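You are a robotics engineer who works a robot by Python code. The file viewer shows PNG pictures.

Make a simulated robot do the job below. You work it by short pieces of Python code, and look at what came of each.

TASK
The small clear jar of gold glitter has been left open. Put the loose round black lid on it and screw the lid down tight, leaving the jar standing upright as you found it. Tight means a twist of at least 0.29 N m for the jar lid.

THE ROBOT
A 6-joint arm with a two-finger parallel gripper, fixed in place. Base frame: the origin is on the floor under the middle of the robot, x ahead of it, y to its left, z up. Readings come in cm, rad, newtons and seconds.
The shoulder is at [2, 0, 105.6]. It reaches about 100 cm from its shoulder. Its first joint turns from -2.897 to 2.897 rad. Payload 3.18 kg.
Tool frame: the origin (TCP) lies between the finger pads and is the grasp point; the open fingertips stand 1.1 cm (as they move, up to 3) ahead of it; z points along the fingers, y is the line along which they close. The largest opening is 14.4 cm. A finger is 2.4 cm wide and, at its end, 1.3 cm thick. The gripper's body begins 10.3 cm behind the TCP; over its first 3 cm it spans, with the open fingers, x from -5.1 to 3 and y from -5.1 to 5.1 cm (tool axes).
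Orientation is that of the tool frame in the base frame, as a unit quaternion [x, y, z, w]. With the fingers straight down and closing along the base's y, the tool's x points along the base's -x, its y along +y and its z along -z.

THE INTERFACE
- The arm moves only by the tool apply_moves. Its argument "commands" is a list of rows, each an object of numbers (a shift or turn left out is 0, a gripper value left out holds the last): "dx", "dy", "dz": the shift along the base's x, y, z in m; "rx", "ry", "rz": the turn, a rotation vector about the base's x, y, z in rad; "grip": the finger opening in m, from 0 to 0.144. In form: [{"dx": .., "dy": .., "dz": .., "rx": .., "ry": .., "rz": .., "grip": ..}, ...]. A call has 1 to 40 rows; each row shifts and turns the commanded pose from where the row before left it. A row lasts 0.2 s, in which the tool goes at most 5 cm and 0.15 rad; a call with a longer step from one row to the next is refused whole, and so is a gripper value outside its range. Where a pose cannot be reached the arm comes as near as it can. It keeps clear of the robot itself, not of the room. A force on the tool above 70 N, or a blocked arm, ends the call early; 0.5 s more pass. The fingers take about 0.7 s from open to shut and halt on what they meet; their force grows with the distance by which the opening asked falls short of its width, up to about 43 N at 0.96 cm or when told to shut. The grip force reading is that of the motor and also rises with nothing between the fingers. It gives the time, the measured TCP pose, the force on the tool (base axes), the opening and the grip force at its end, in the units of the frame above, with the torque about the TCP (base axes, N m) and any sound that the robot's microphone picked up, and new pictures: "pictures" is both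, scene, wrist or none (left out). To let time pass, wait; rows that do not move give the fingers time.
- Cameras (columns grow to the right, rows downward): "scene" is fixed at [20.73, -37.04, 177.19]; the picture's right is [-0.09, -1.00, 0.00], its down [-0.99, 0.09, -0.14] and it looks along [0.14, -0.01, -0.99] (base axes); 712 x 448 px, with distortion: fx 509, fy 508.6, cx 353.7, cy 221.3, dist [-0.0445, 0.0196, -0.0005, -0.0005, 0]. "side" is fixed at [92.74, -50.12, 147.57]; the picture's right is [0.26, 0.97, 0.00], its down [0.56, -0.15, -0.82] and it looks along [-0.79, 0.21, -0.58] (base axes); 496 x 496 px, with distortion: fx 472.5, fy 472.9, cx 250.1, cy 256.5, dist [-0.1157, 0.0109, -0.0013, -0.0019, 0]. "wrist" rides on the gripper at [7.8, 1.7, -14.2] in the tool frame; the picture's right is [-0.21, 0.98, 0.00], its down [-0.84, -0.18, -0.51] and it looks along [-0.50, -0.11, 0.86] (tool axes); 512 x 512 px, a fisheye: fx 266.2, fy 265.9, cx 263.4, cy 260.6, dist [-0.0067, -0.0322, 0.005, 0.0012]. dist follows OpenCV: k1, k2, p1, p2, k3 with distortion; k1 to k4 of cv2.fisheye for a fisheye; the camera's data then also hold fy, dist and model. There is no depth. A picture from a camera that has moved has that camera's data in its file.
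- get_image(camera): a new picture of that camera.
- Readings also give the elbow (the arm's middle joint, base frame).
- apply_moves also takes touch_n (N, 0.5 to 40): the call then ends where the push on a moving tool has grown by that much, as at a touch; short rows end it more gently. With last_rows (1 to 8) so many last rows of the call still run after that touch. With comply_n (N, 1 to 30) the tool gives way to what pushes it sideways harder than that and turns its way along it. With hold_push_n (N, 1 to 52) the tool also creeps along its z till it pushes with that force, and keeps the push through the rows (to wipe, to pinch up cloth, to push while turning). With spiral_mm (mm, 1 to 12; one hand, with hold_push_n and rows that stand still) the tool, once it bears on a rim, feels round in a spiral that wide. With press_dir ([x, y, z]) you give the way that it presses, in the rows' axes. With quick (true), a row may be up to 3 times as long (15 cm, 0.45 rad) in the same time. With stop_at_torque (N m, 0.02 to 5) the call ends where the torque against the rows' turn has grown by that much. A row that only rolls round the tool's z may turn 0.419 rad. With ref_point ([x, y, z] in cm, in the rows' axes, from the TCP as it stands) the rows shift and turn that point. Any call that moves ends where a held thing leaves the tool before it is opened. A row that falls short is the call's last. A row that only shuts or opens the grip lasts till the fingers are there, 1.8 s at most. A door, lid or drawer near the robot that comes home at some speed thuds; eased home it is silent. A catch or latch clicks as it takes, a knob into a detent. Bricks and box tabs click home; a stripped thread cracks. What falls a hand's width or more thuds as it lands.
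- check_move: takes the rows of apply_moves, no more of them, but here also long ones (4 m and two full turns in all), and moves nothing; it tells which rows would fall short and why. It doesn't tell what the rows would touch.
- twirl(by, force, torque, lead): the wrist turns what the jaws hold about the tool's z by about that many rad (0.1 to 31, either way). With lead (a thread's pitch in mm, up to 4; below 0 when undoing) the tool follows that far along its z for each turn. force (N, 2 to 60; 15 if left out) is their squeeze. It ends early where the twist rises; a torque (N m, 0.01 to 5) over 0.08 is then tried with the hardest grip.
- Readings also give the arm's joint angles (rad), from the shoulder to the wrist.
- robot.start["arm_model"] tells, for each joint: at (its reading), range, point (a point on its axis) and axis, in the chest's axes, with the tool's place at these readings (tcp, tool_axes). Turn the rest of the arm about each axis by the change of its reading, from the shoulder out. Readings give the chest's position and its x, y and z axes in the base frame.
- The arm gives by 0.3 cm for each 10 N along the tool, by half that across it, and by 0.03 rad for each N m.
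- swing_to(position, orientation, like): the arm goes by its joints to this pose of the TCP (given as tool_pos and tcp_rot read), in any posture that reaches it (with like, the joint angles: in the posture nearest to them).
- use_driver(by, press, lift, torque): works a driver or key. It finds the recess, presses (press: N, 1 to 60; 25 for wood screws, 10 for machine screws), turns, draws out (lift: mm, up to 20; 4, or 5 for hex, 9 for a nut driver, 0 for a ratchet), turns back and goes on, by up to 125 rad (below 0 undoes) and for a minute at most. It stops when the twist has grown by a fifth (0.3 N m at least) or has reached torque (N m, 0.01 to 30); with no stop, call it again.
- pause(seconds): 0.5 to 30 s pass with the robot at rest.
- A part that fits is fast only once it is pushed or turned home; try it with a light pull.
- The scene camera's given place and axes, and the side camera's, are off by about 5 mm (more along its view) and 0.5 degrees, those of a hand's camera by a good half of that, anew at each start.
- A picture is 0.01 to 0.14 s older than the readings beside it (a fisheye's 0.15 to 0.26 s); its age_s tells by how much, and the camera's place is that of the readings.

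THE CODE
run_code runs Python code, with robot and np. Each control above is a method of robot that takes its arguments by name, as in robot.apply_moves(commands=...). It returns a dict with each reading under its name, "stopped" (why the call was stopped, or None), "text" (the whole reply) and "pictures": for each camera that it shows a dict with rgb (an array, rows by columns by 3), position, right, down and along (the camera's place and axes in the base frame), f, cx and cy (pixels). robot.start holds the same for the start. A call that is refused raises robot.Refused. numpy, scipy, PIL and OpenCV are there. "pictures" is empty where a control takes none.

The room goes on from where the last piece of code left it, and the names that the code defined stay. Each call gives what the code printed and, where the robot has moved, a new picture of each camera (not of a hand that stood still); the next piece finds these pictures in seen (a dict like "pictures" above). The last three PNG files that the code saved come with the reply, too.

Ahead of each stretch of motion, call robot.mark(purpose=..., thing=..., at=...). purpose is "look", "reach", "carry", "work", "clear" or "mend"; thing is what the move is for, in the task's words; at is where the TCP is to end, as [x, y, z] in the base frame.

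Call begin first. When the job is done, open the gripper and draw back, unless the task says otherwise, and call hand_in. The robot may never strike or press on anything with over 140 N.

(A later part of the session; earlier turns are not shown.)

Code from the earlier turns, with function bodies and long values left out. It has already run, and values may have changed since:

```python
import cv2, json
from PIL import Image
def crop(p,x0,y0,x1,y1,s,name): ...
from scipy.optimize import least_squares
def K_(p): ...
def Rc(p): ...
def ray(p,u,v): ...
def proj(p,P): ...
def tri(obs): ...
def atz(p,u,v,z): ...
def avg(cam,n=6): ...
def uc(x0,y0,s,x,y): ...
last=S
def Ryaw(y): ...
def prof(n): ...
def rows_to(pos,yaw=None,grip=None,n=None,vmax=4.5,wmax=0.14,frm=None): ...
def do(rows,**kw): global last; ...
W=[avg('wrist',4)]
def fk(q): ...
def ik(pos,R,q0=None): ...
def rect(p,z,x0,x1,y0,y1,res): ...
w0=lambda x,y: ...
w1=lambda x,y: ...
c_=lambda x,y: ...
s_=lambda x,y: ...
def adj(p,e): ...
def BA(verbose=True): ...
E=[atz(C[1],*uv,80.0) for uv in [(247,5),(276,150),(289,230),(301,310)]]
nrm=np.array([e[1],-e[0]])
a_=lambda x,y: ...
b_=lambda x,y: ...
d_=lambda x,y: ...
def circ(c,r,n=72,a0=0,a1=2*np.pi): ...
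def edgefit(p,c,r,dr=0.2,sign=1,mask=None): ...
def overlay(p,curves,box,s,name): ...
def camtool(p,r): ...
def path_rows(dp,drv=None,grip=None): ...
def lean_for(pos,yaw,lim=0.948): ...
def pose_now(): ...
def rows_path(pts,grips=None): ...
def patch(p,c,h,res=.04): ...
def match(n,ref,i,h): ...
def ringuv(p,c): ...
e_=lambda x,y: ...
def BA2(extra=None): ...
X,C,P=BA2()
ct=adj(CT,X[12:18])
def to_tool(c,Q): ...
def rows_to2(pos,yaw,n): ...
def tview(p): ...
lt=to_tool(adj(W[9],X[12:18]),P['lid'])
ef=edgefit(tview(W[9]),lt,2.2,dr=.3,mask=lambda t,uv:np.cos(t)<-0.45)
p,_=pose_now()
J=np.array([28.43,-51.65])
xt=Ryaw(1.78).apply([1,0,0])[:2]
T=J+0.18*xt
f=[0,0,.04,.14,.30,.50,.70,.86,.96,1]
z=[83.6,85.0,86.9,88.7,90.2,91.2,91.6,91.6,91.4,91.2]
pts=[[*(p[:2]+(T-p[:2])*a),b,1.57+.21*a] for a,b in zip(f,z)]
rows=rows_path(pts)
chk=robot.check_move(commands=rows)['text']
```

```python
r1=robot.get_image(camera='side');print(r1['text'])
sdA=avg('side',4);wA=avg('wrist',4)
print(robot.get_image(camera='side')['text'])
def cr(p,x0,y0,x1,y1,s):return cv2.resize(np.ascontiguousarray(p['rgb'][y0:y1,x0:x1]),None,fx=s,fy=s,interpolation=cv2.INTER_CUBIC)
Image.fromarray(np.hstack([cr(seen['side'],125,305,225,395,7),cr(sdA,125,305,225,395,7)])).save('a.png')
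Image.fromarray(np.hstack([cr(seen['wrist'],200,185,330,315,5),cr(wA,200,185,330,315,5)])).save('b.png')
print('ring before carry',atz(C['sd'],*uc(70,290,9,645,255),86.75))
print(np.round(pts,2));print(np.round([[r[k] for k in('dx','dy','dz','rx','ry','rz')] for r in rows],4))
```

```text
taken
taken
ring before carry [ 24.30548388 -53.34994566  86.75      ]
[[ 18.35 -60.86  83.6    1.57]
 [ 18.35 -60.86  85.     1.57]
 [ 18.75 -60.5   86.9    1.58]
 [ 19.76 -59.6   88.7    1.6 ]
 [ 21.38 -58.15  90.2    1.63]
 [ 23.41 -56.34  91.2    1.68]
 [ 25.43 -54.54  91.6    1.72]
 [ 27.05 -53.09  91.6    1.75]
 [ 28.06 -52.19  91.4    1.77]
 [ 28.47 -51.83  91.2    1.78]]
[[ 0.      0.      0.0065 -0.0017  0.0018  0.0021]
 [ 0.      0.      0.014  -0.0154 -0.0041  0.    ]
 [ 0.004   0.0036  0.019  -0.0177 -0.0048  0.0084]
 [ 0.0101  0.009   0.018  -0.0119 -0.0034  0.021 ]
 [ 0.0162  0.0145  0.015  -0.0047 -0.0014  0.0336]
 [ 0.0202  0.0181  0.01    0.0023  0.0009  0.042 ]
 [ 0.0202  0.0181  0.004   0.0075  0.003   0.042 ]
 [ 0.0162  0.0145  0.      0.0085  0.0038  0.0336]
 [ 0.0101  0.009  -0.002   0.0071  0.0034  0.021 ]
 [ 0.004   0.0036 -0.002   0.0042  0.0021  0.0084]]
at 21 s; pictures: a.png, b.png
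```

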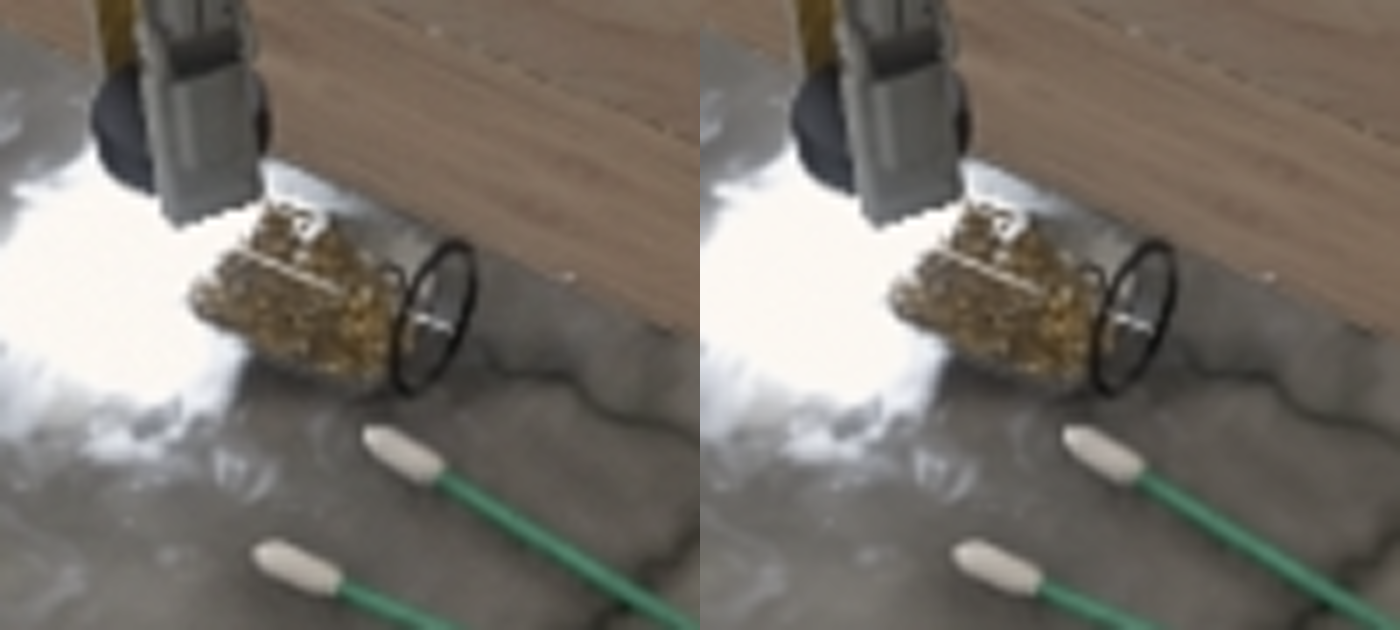

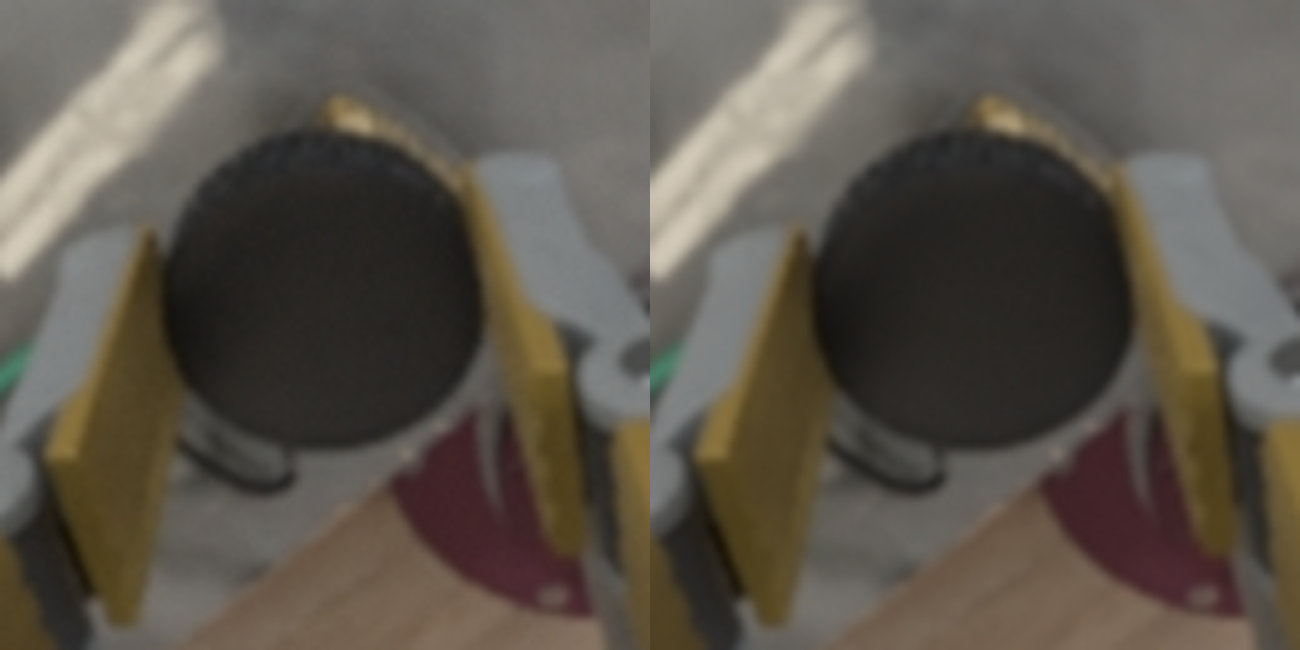

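```python
sdA_c=adj(sdA,X[6:12]);wA_c=adj(wA,X[12:18])
def cyl(base,h,s,r,n=72):
    a=np.array([np.cos(h),np.sin(h),0]);b=np.array([-a[1],a[0],0]);t=np.linspace(0,2*np.pi,n,endpoint=False)
    return np.array(base)+a*s+r*(np.outer(np.cos(t),b)+np.outer(np.sin(t),[0,0,1]))
rp=[uc(125,305,7,x-700,y) for x,y in[(1158,243),(1173,275),(1162,330),(1132,378),(1105,391),(1096,355),(1108,305),(1132,262)]]
wp=[uc(200,185,5,x-650,y) for x,y in[(850,458),(885,480),(920,490),(940,470)]]
def f(x):
    Q=cyl([x[0],x[1],82.6],x[2],6.75,2.08,720)
    return [np.linalg.norm(proj(sdA_c,Q)-u,axis=1).min() for u in rp]+[np.linalg.norm(proj(wA_c,Q)-u,axis=1).min()*.5 for u in wp]
c=atz(sdA_c,*np.mean(rp,0),82.6);s=least_squares(f,[c[0]-4.7,c[1]-4.7,.8],diff_step=1e-3);print(c,s.x,s.fun.round(2))
LB=[s.x[0],s.x[1],82.6];LH=s.x[2]
def jarcv(b,h):return[(cyl(b,h,0,2.6),(0,255,0)),(cyl(b,h,5.8,2.6),(0,255,0)),(cyl(b,h,6.75,2.08),(255,0,0)),(cyl(b,h,7.9,1.95),(0,0,255))]
overlay(sdA_c,jarcv(LB,LH),(135,315,215,385),12,'a.png');overlay(wA_c,jarcv(LB,LH),(200,185,330,315),7,'b.png')
crop(sdA,150,320,215,380,16,'c.png')
print('edge dist',nrm@(np.array(LB[:2])-E[1][:2]),nrm@(c[:2]-E[1][:2]))
```

```text
[ 30.57774106 -46.03278526  82.6       ] [ 26.37143261 -51.24571589   0.88878618] [0.03 0.06 0.04 0.36 0.15 0.29 0.33 0.32 0.52 0.37 0.11 0.38]
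edge dist 5.516898095522986 4.8870311683731895
at 21 s; pictures: a.png, b.png, c.png
```

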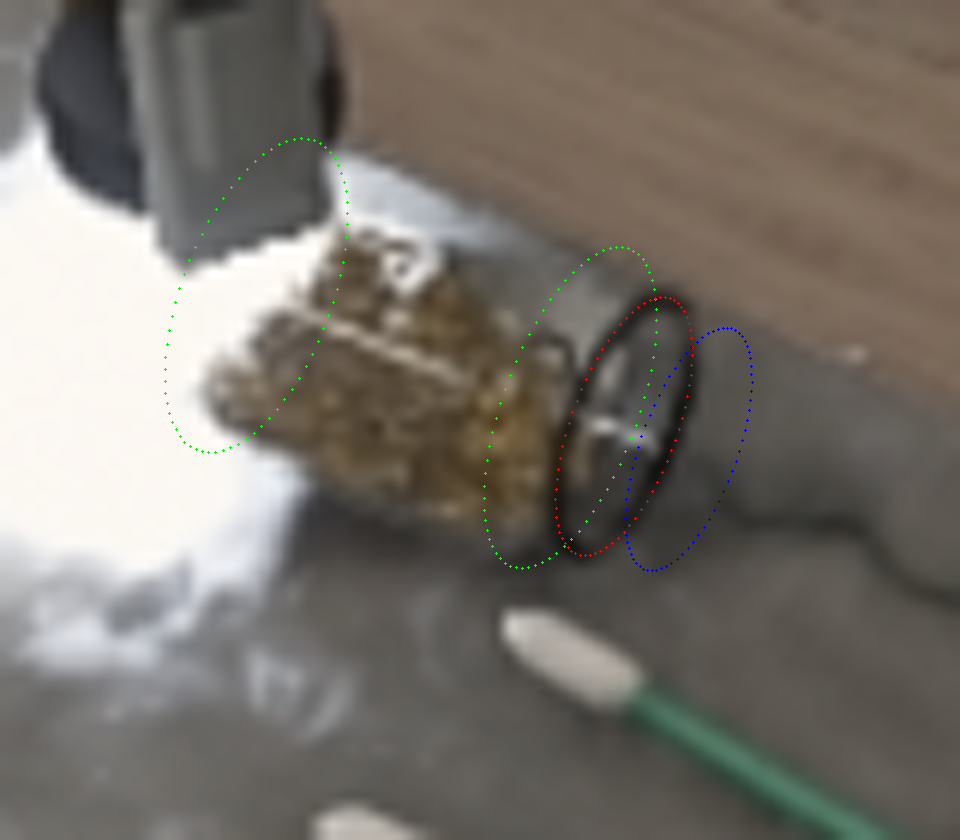

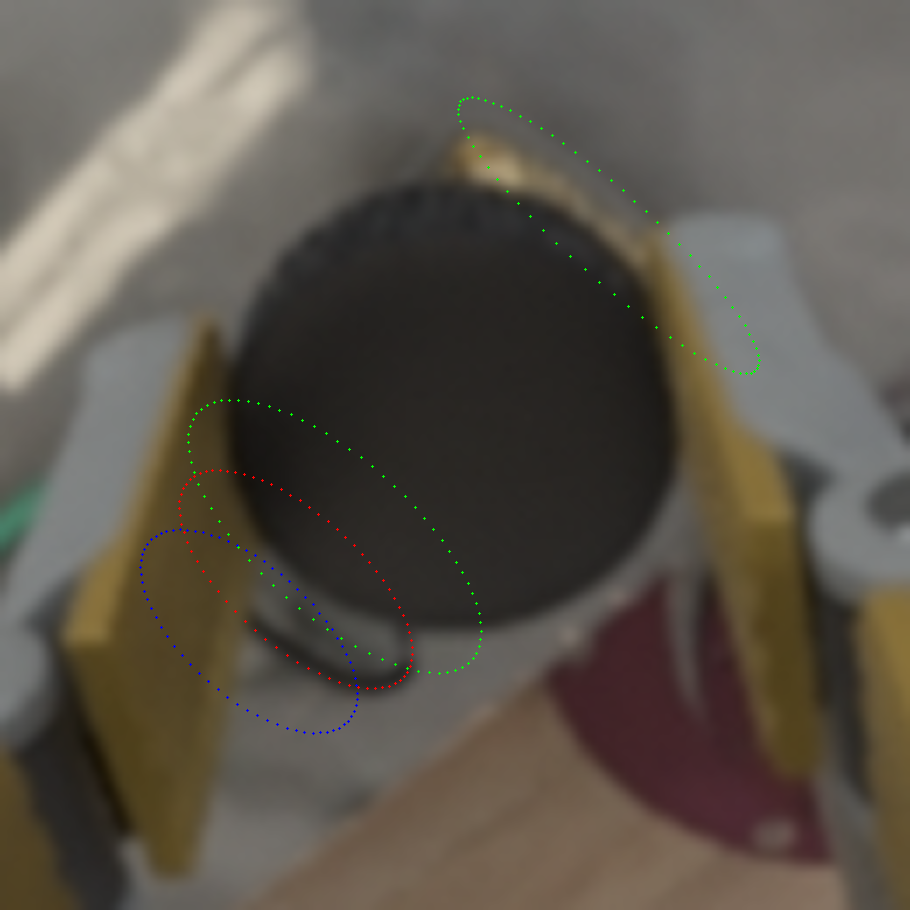

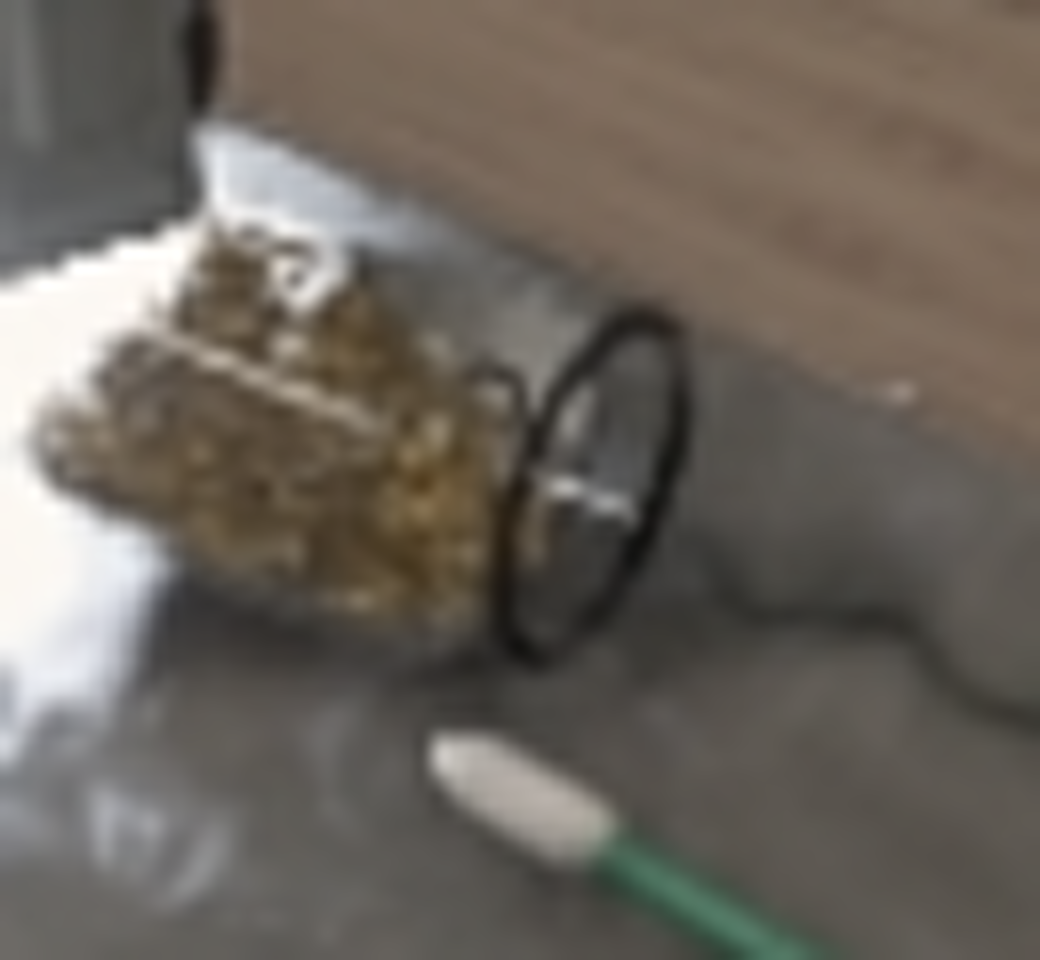

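```python
p,_=pose_now();T=np.array([20.3,-59.8])
f=[.04,.15,.33,.54,.74,.89,.97,1,1];z=[91.3,91.2,90.9,90.2,89.0,87.3,85.6,84.4,83.8]
pts=[[*(p[:2]+(T-p[:2])*a),b,1.78-.6*a] for a,b in zip(f,z)]
rows=rows_path(pts)
chk=robot.check_move(commands=rows)['text'];print(chk)
if 'every row' in chk:
    robot.mark(purpose='mend',thing='black lid',at=[20.3,-59.8,83.0])
    do(rows)
    if not last['stopped']:
        do(rows_to2([20.3,-59.8,82.85],1.18,5),touch_n=2.5)
    print(pose_now()[0])
    sdB=avg('side',4);scB=avg('scene',4)
    overlay(adj(sdB,X[6:12]),jarcv(LB,LH),(80,295,215,385),8,'a.png');overlay(adj(scB,X[0:6]),jarcv(LB,LH),(375,200,475,290),10,'b.png')
```

```text
every row is in reach
time: 23.5
tool_pos: [20.52, -59.75, 83.71]
tcp_rot: [-0.556, 0.831, 0.0, 0.001]
wrist_force: [-0.2, 0.0, -0.8]
torque: [-0.01, 0.0, 0.0]
grip_width: 4.35
grip_force: 43.2
joint angles: [1.271, 0.899, 0.0, 1.302, 0.002, 0.941, -2.452]
elbow: [11.88, -31.42, 127.16]
joints allow a turn about the tool's z of: [5.411, -0.524]
chest position: [0.01, 0.0, 105.55]
chest axes: [[1.0, 0.0, 0.0], [0.0, 1.0, 0.0], [0.0, 0.0, 1.0]]
time: 25.2
tool_pos: [20.25, -59.85, 82.94]
tcp_rot: [-0.556, 0.831, 0.0, 0.001]
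wrist_force: [-0.8, -0.5, -0.4]
torque: [0.01, 0.02, 0.02]
grip_width: 3.22
grip_force: 0.2
joint angles: [1.276, 0.911, 0.0, 1.306, 0.002, 0.929, -2.456]
elbow: [11.81, -31.95, 126.88]
joints allow a turn about the tool's z of: [5.411, -0.524]
chest position: [0.01, 0.0, 105.55]
chest axes: [[1.0, 0.0, 0.0], [0.0, 1.0, 0.0], [0.0, 0.0, 1.0]]
stopped in row 5: the force on the tool changed by as much as was asked; the commanded pose now lies on the row's line, as far along as the tool got
[ 20.22191264 -59.80095057  82.86623905]
at 26 s; pictures: scene, wrist, side, a.png, b.png
```

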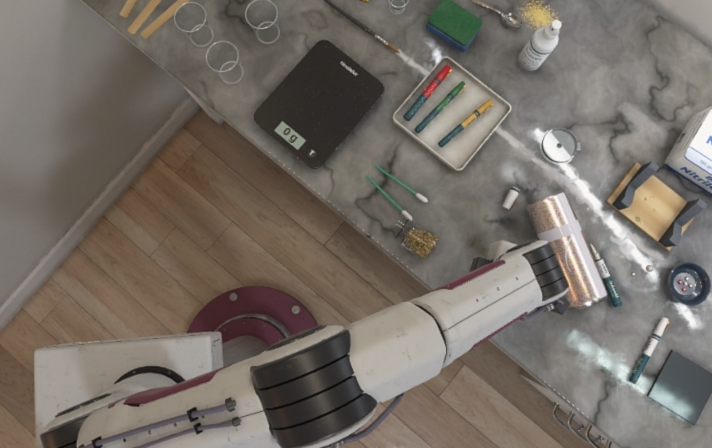

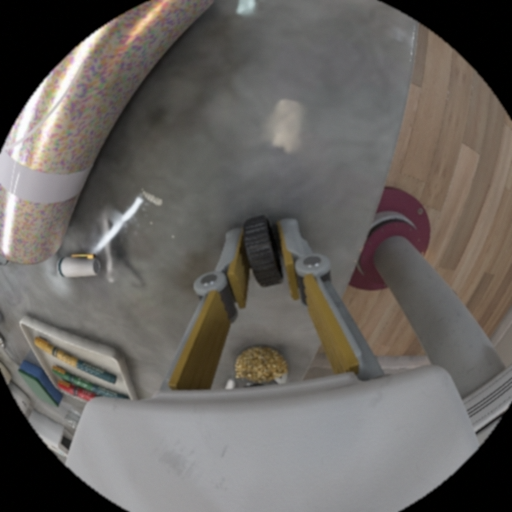

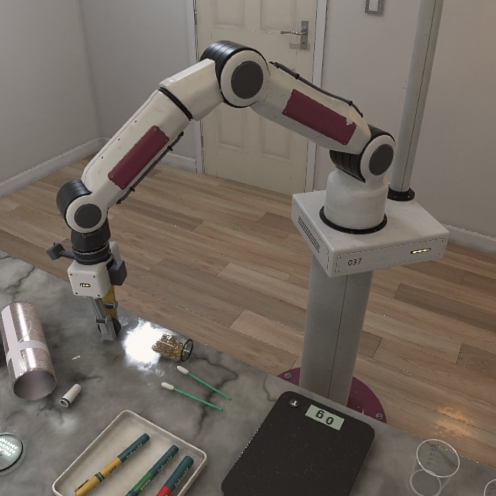

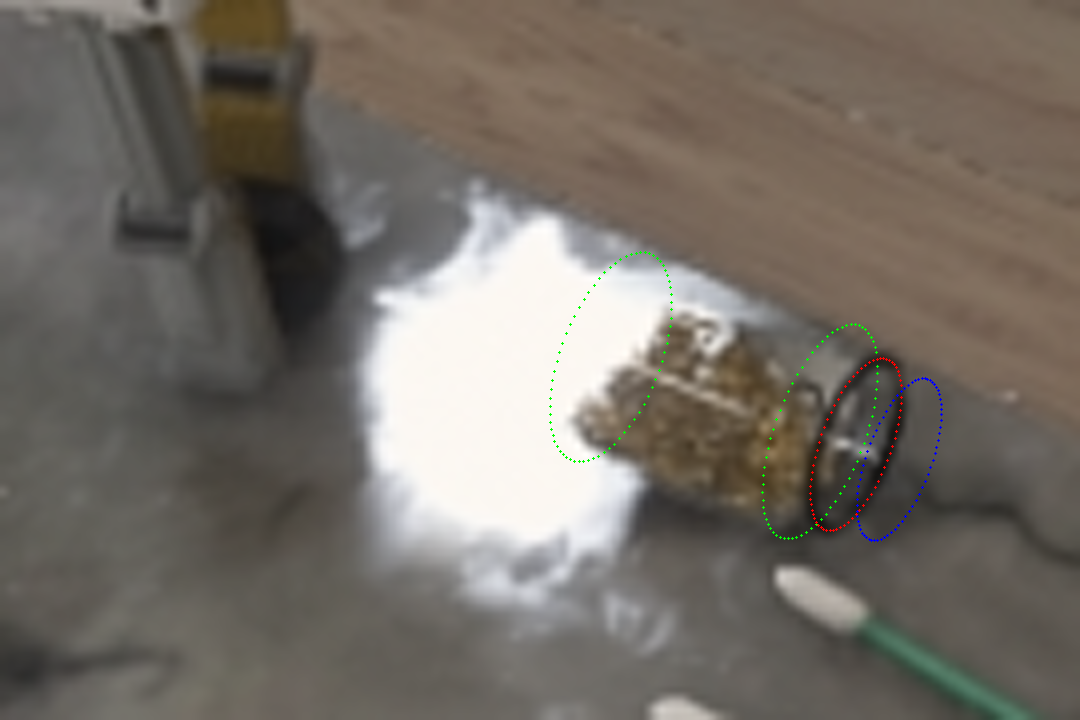

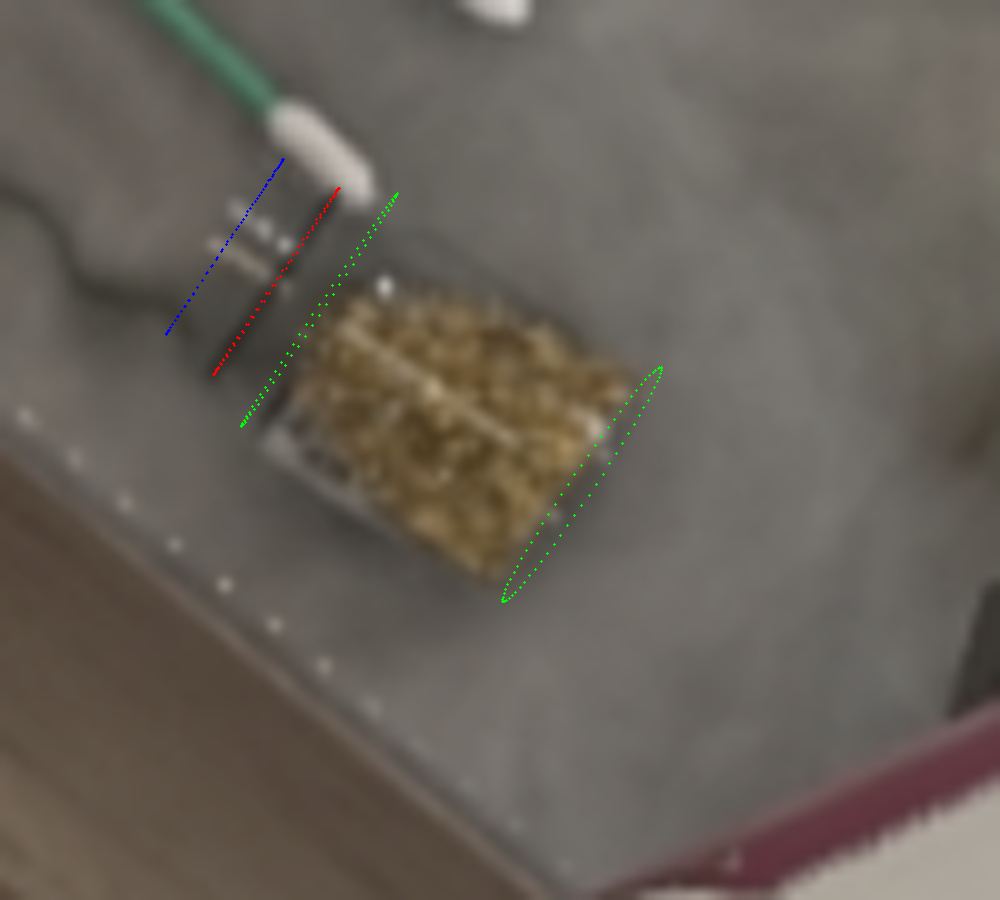

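```python
wB=avg('wrist',12);sdB=avg('side',12)
def gam(im,g=.55,k=1.3):return np.clip(255*k*(im/255.)**g-40,0,255).astype(np.uint8)
Image.fromarray(gam(cr(wB,205,200,325,310,9))).save('a.png')
Image.fromarray(gam(cr(sdB,88,300,138,350,18))).save('b.png')
print(wB['age_s'])
```

```text
0.184
at 26 s; pictures: a.png, b.png
```

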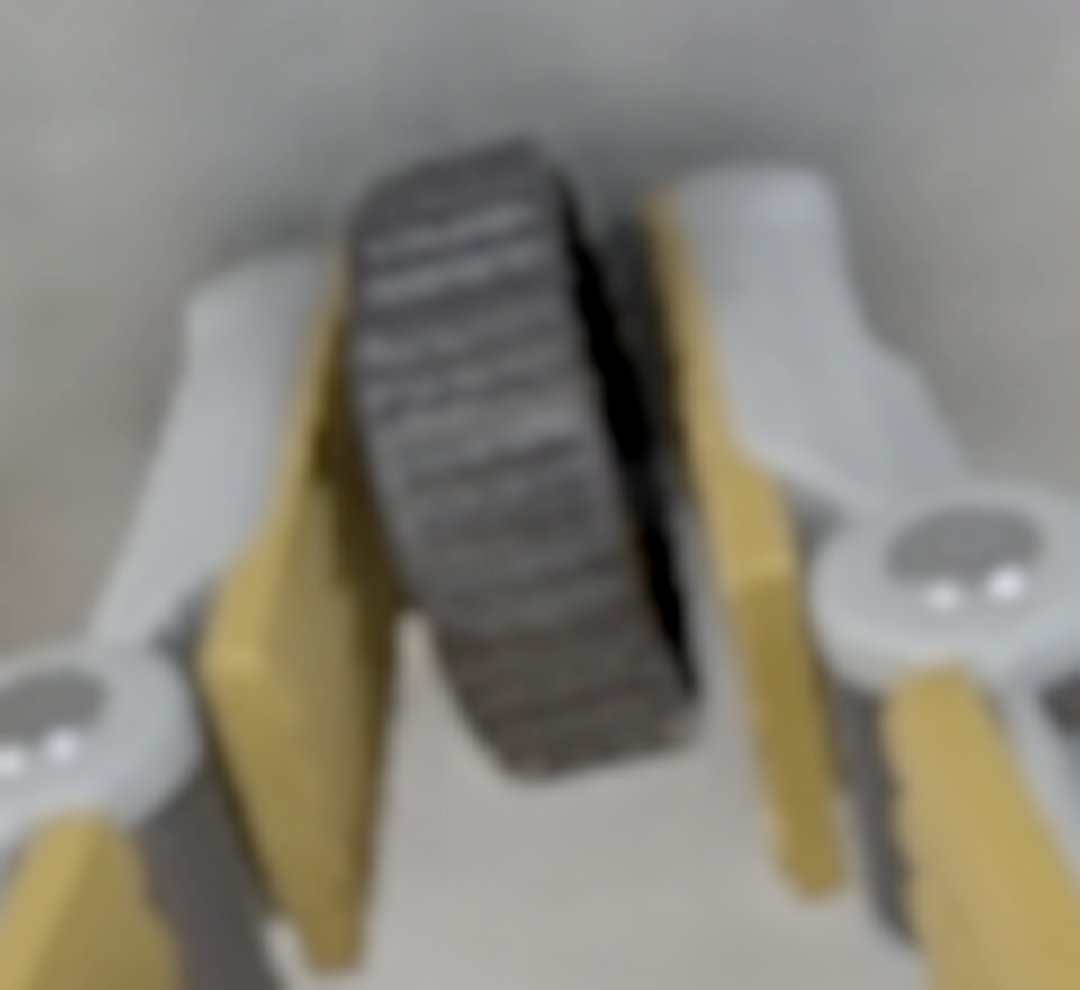

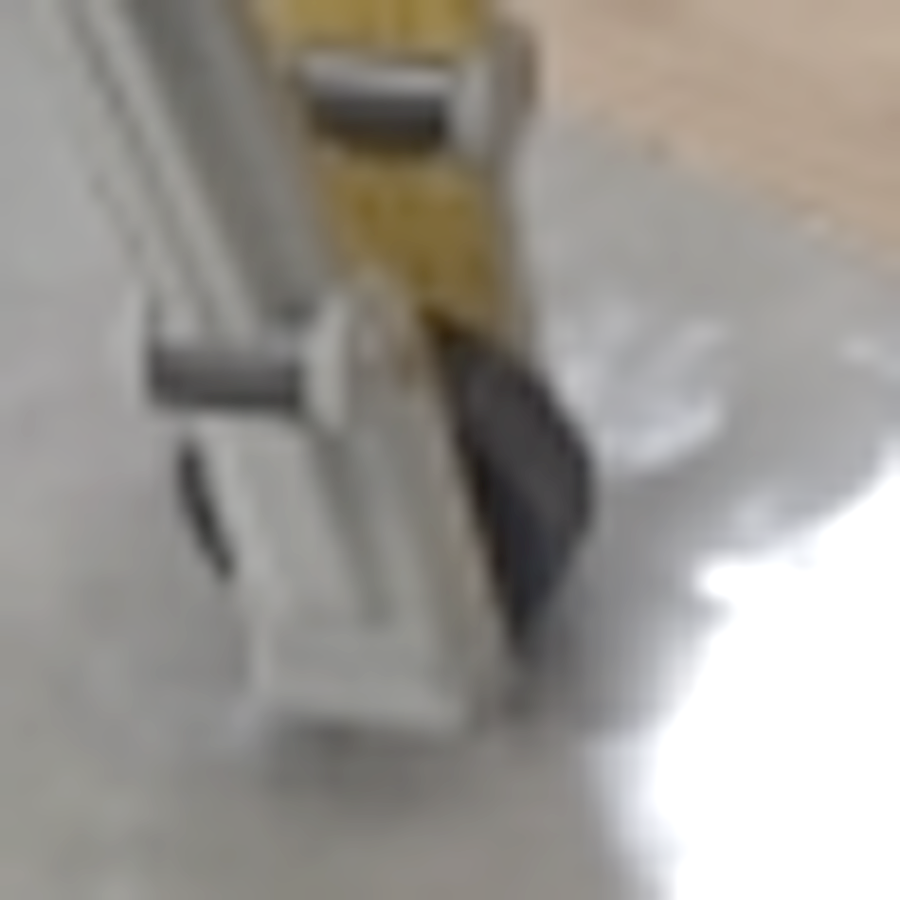

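```python
def g2(im):
    im=im.astype(float);return np.clip((im-15)*3.6,0,255).astype(np.uint8)
Image.fromarray(np.hstack([g2(cr(w,222,200,308,285,6)) for w in(W[9],W[10],wA)])).save('a.png')
for w in(W[9],W[10],wA):
    print(edgefit(tview(w),[-.18,0,1.93],2.2,dr=.2,mask=lambda t,uv:np.cos(t)<-0.45)[0],edgefit(tview(w),[-.18,0,3.06],2.2,dr=.2,mask=lambda t,uv:np.cos(t)>0.5)[0])
def ycirc(c,y,r,n=72):
    t=np.linspace(0,2*np.pi,n,endpoint=False);return np.c_[c[0]+r*np.cos(t),np.full(n,y),c[1]+r*np.sin(t)]
zt=to_tool(adj(wB,X[12:18]),[20.3,-59.8,79.95])[2];print(zt)
q=tview(wB);q['rgb']=gam(q['rgb'])
overlay(q,[(ycirc([-.2,zt-2.2],.65,2.2),(255,0,0)),(ycirc([-.2,zt-2.2],-.6,2.2),(0,255,0))],(205,200,325,310),9,'b.png')
```

```text
[-0.16257172 -0.01538831  2.22846837] [-0.07885804  0.00681567  2.15015869]
[-0.2173785  -0.01313238  2.17138546] [-0.15058878  0.00475153  2.21234189]
[-0.19439393 -0.02218926  2.1922735 ] [-0.10502939 -0.00908047  2.17243699]
2.8576896558448475
at 26 s; pictures: a.png, b.png
```

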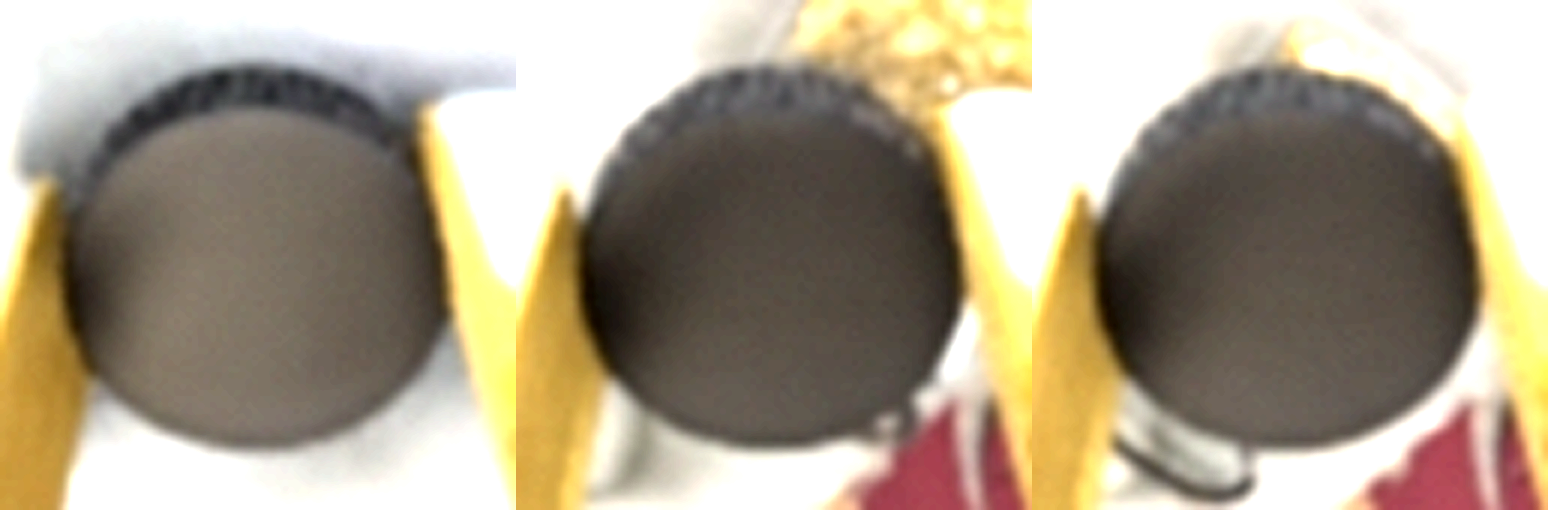

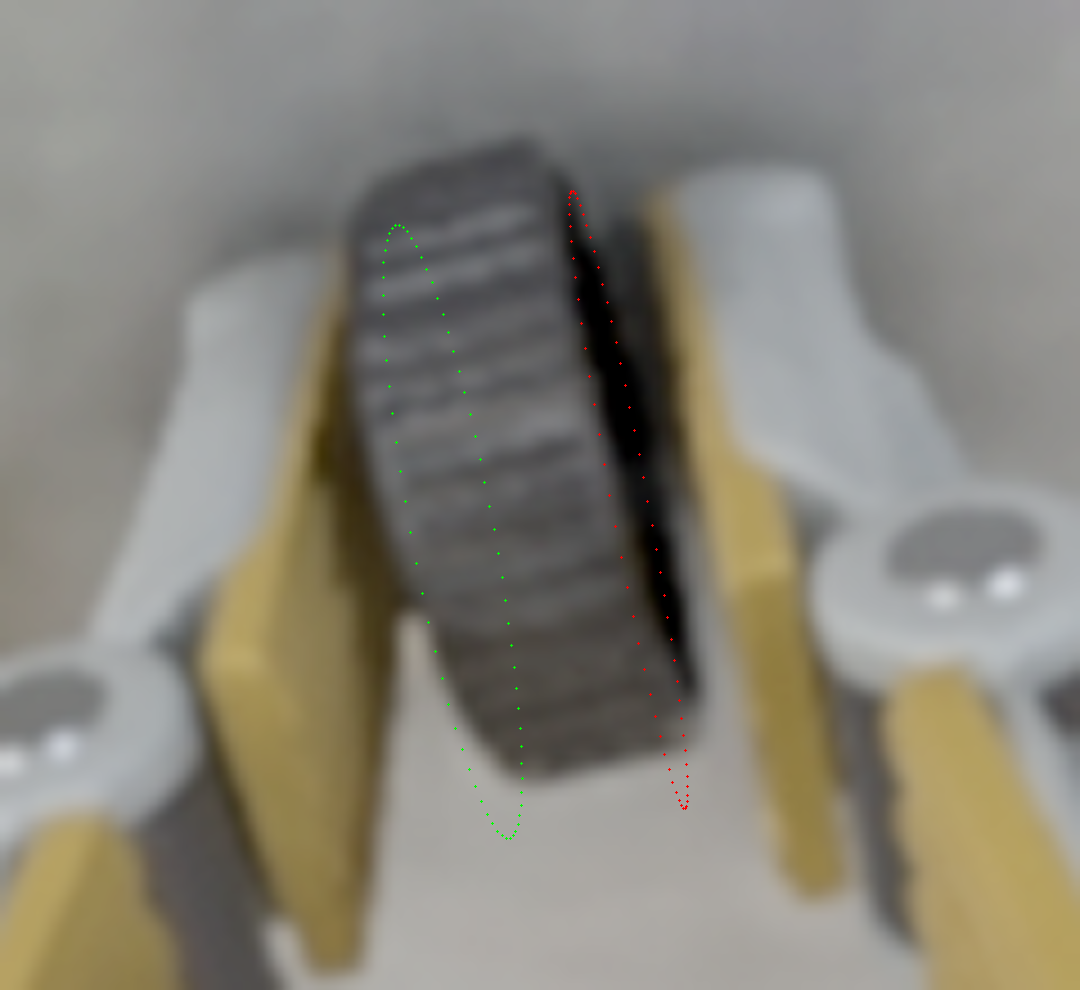

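```python
p,_=pose_now();yt=Ryaw(1.18).apply([0,1,0]);xt=Ryaw(1.18).apply([1,0,0])
ys=[0,0,0,.3,1.0,1.8,2.4,2.85,3.25,3.65,4.05,4.35];zs=[.1,.5,1.5,2.7,3.4,3.6,3.6,3.6,3.65,3.7,3.75,3.8]
pts=[[*(p+yt*a+xt*.2*min(1,b/3.6)+[0,0,b]),1.18] for a,b in zip(ys,zs)]
rows=rows_path(pts,[0.068]*len(pts))
chk=robot.check_move(commands=rows)['text'];print(chk)
if 'every row' in chk:
    robot.mark(purpose='mend',thing='black lid',at=[float(v) for v in pts[-1][:3]])
    do(rows)
    wC=avg('wrist',4);sdC=avg('side',4)
    crop(wC,130,130,400,400,4,'a.png');crop(sdC,80,285,215,385,8,'b.png')
```

```text
every row is in reach
time: 28.8
tool_pos: [16.1, -58.32, 86.93]
tcp_rot: [-0.556, 0.831, -0.003, -0.001]
wrist_force: [0.1, 0.6, -0.5]
torque: [-0.01, -0.02, -0.02]
grip_width: 6.76
grip_force: 0.1
joint angles: [1.333, 0.789, 0.0, 1.426, 0.0, 0.92, -2.513]
elbow: [9.28, -29.69, 130.62]
joints allow a turn about the tool's z of: [5.411, -0.349]
chest position: [0.01, 0.0, 105.55]
chest axes: [[1.0, 0.0, 0.0], [0.0, 1.0, 0.0], [0.0, 0.0, 1.0]]
at 29 s; pictures: scene, wrist, side, a.png, b.png
```

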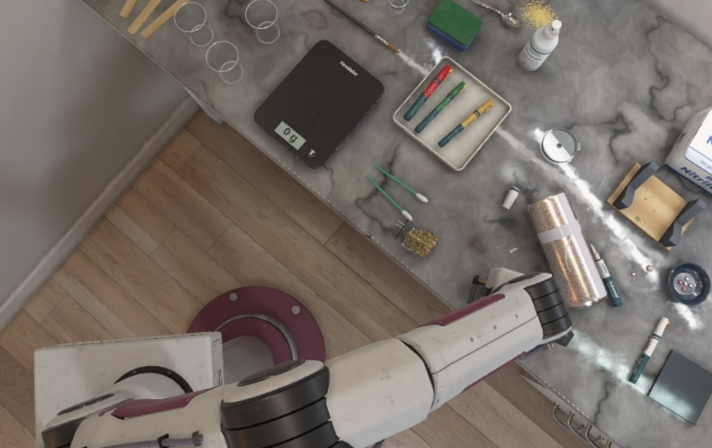

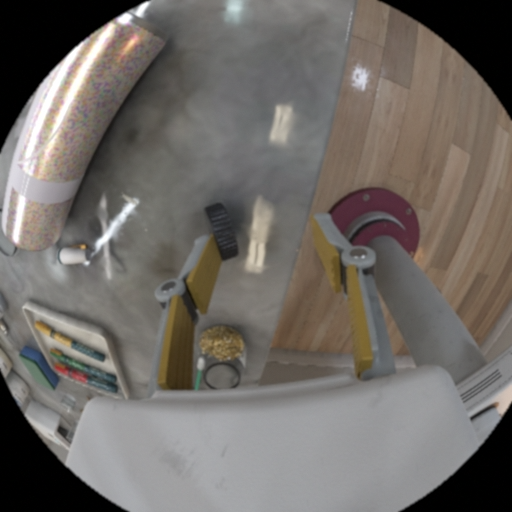

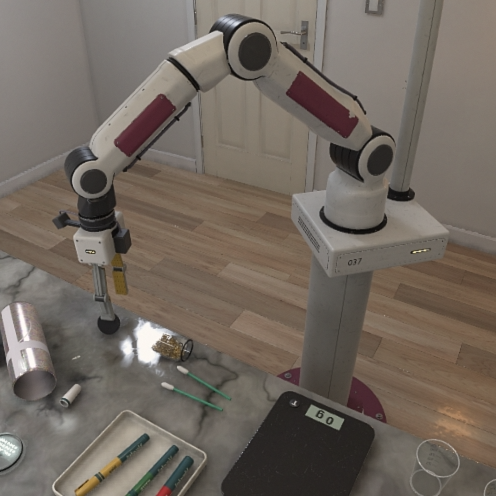

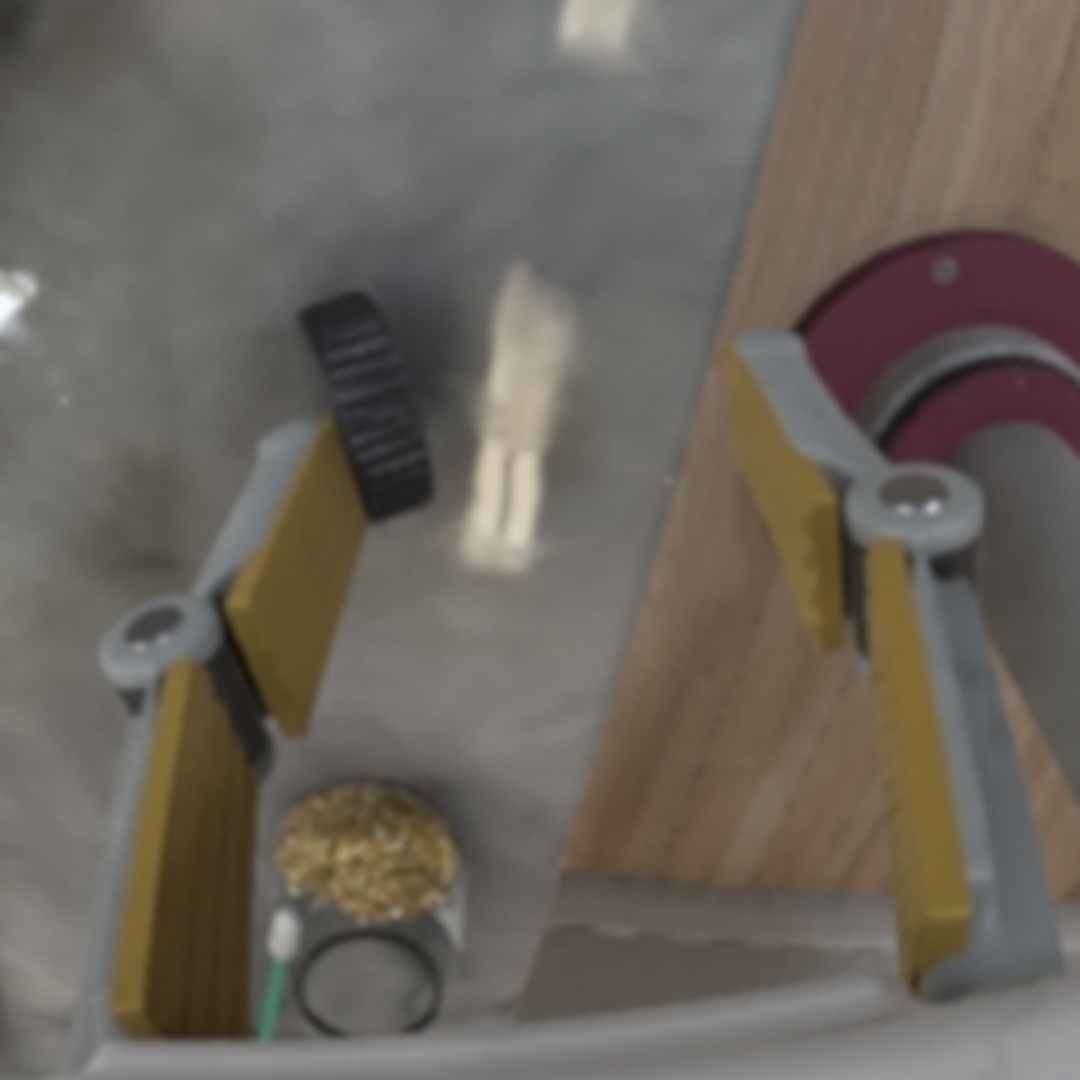

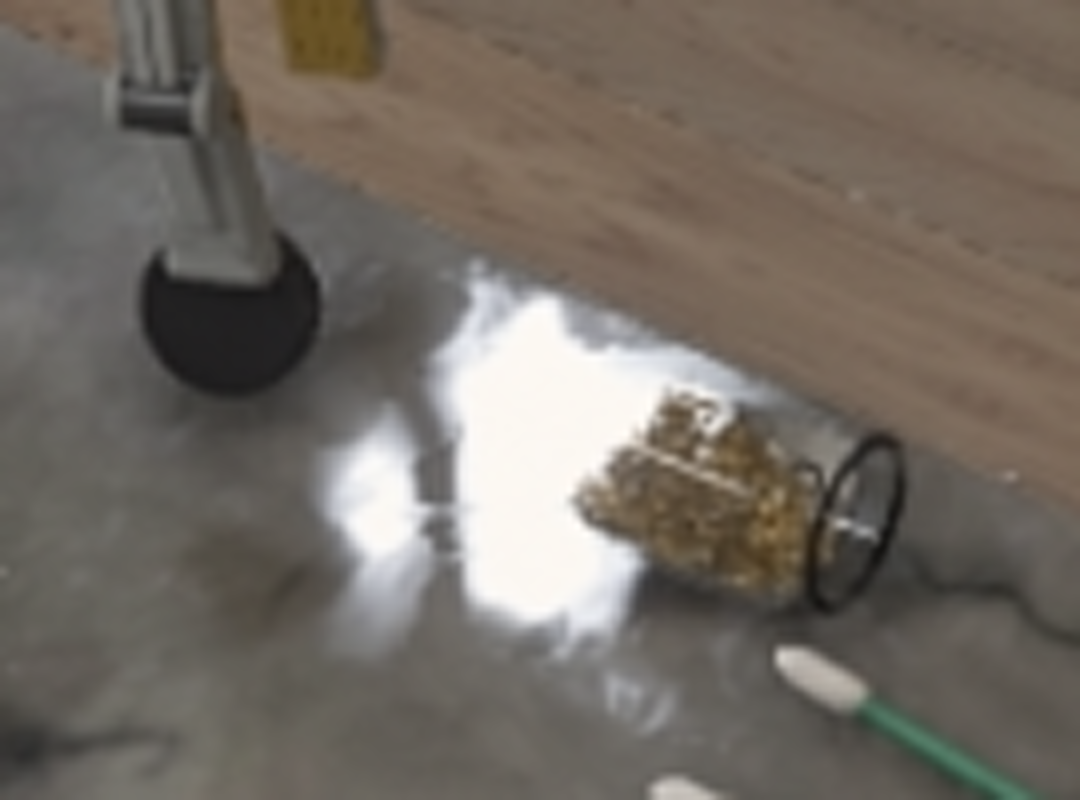

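```python
p,_=pose_now()
robot.mark(purpose='mend',thing='black lid',at=[float(v) for v in p+yt*1.2])
do(path_rows([yt*.3,yt*.3,yt*.3,yt*.3]))
wC=avg('wrist',4);sdC=avg('side',4)
crop(wC,130,130,400,400,4,'a.png');crop(sdC,80,285,215,385,8,'b.png')
```

```text
time: 30.0
tool_pos: [14.91, -57.91, 86.88]
tcp_rot: [-0.556, 0.831, -0.003, -0.001]
wrist_force: [-0.1, 0.5, 0.8]
torque: [0.01, 0.02, 0.01]
grip_width: 6.76
grip_force: 0.0
joint angles: [1.351, 0.775, 0.0, 1.456, 0.0, 0.902, -2.531]
elbow: [8.53, -29.82, 130.93]
joints allow a turn about the tool's z of: [5.411, -0.349]
chest position: [0.01, 0.0, 105.55]
chest axes: [[1.0, 0.0, 0.0], [0.0, 1.0, 0.0], [0.0, 0.0, 1.0]]
at 30 s; pictures: scene, wrist, side, a.png, b.png
```

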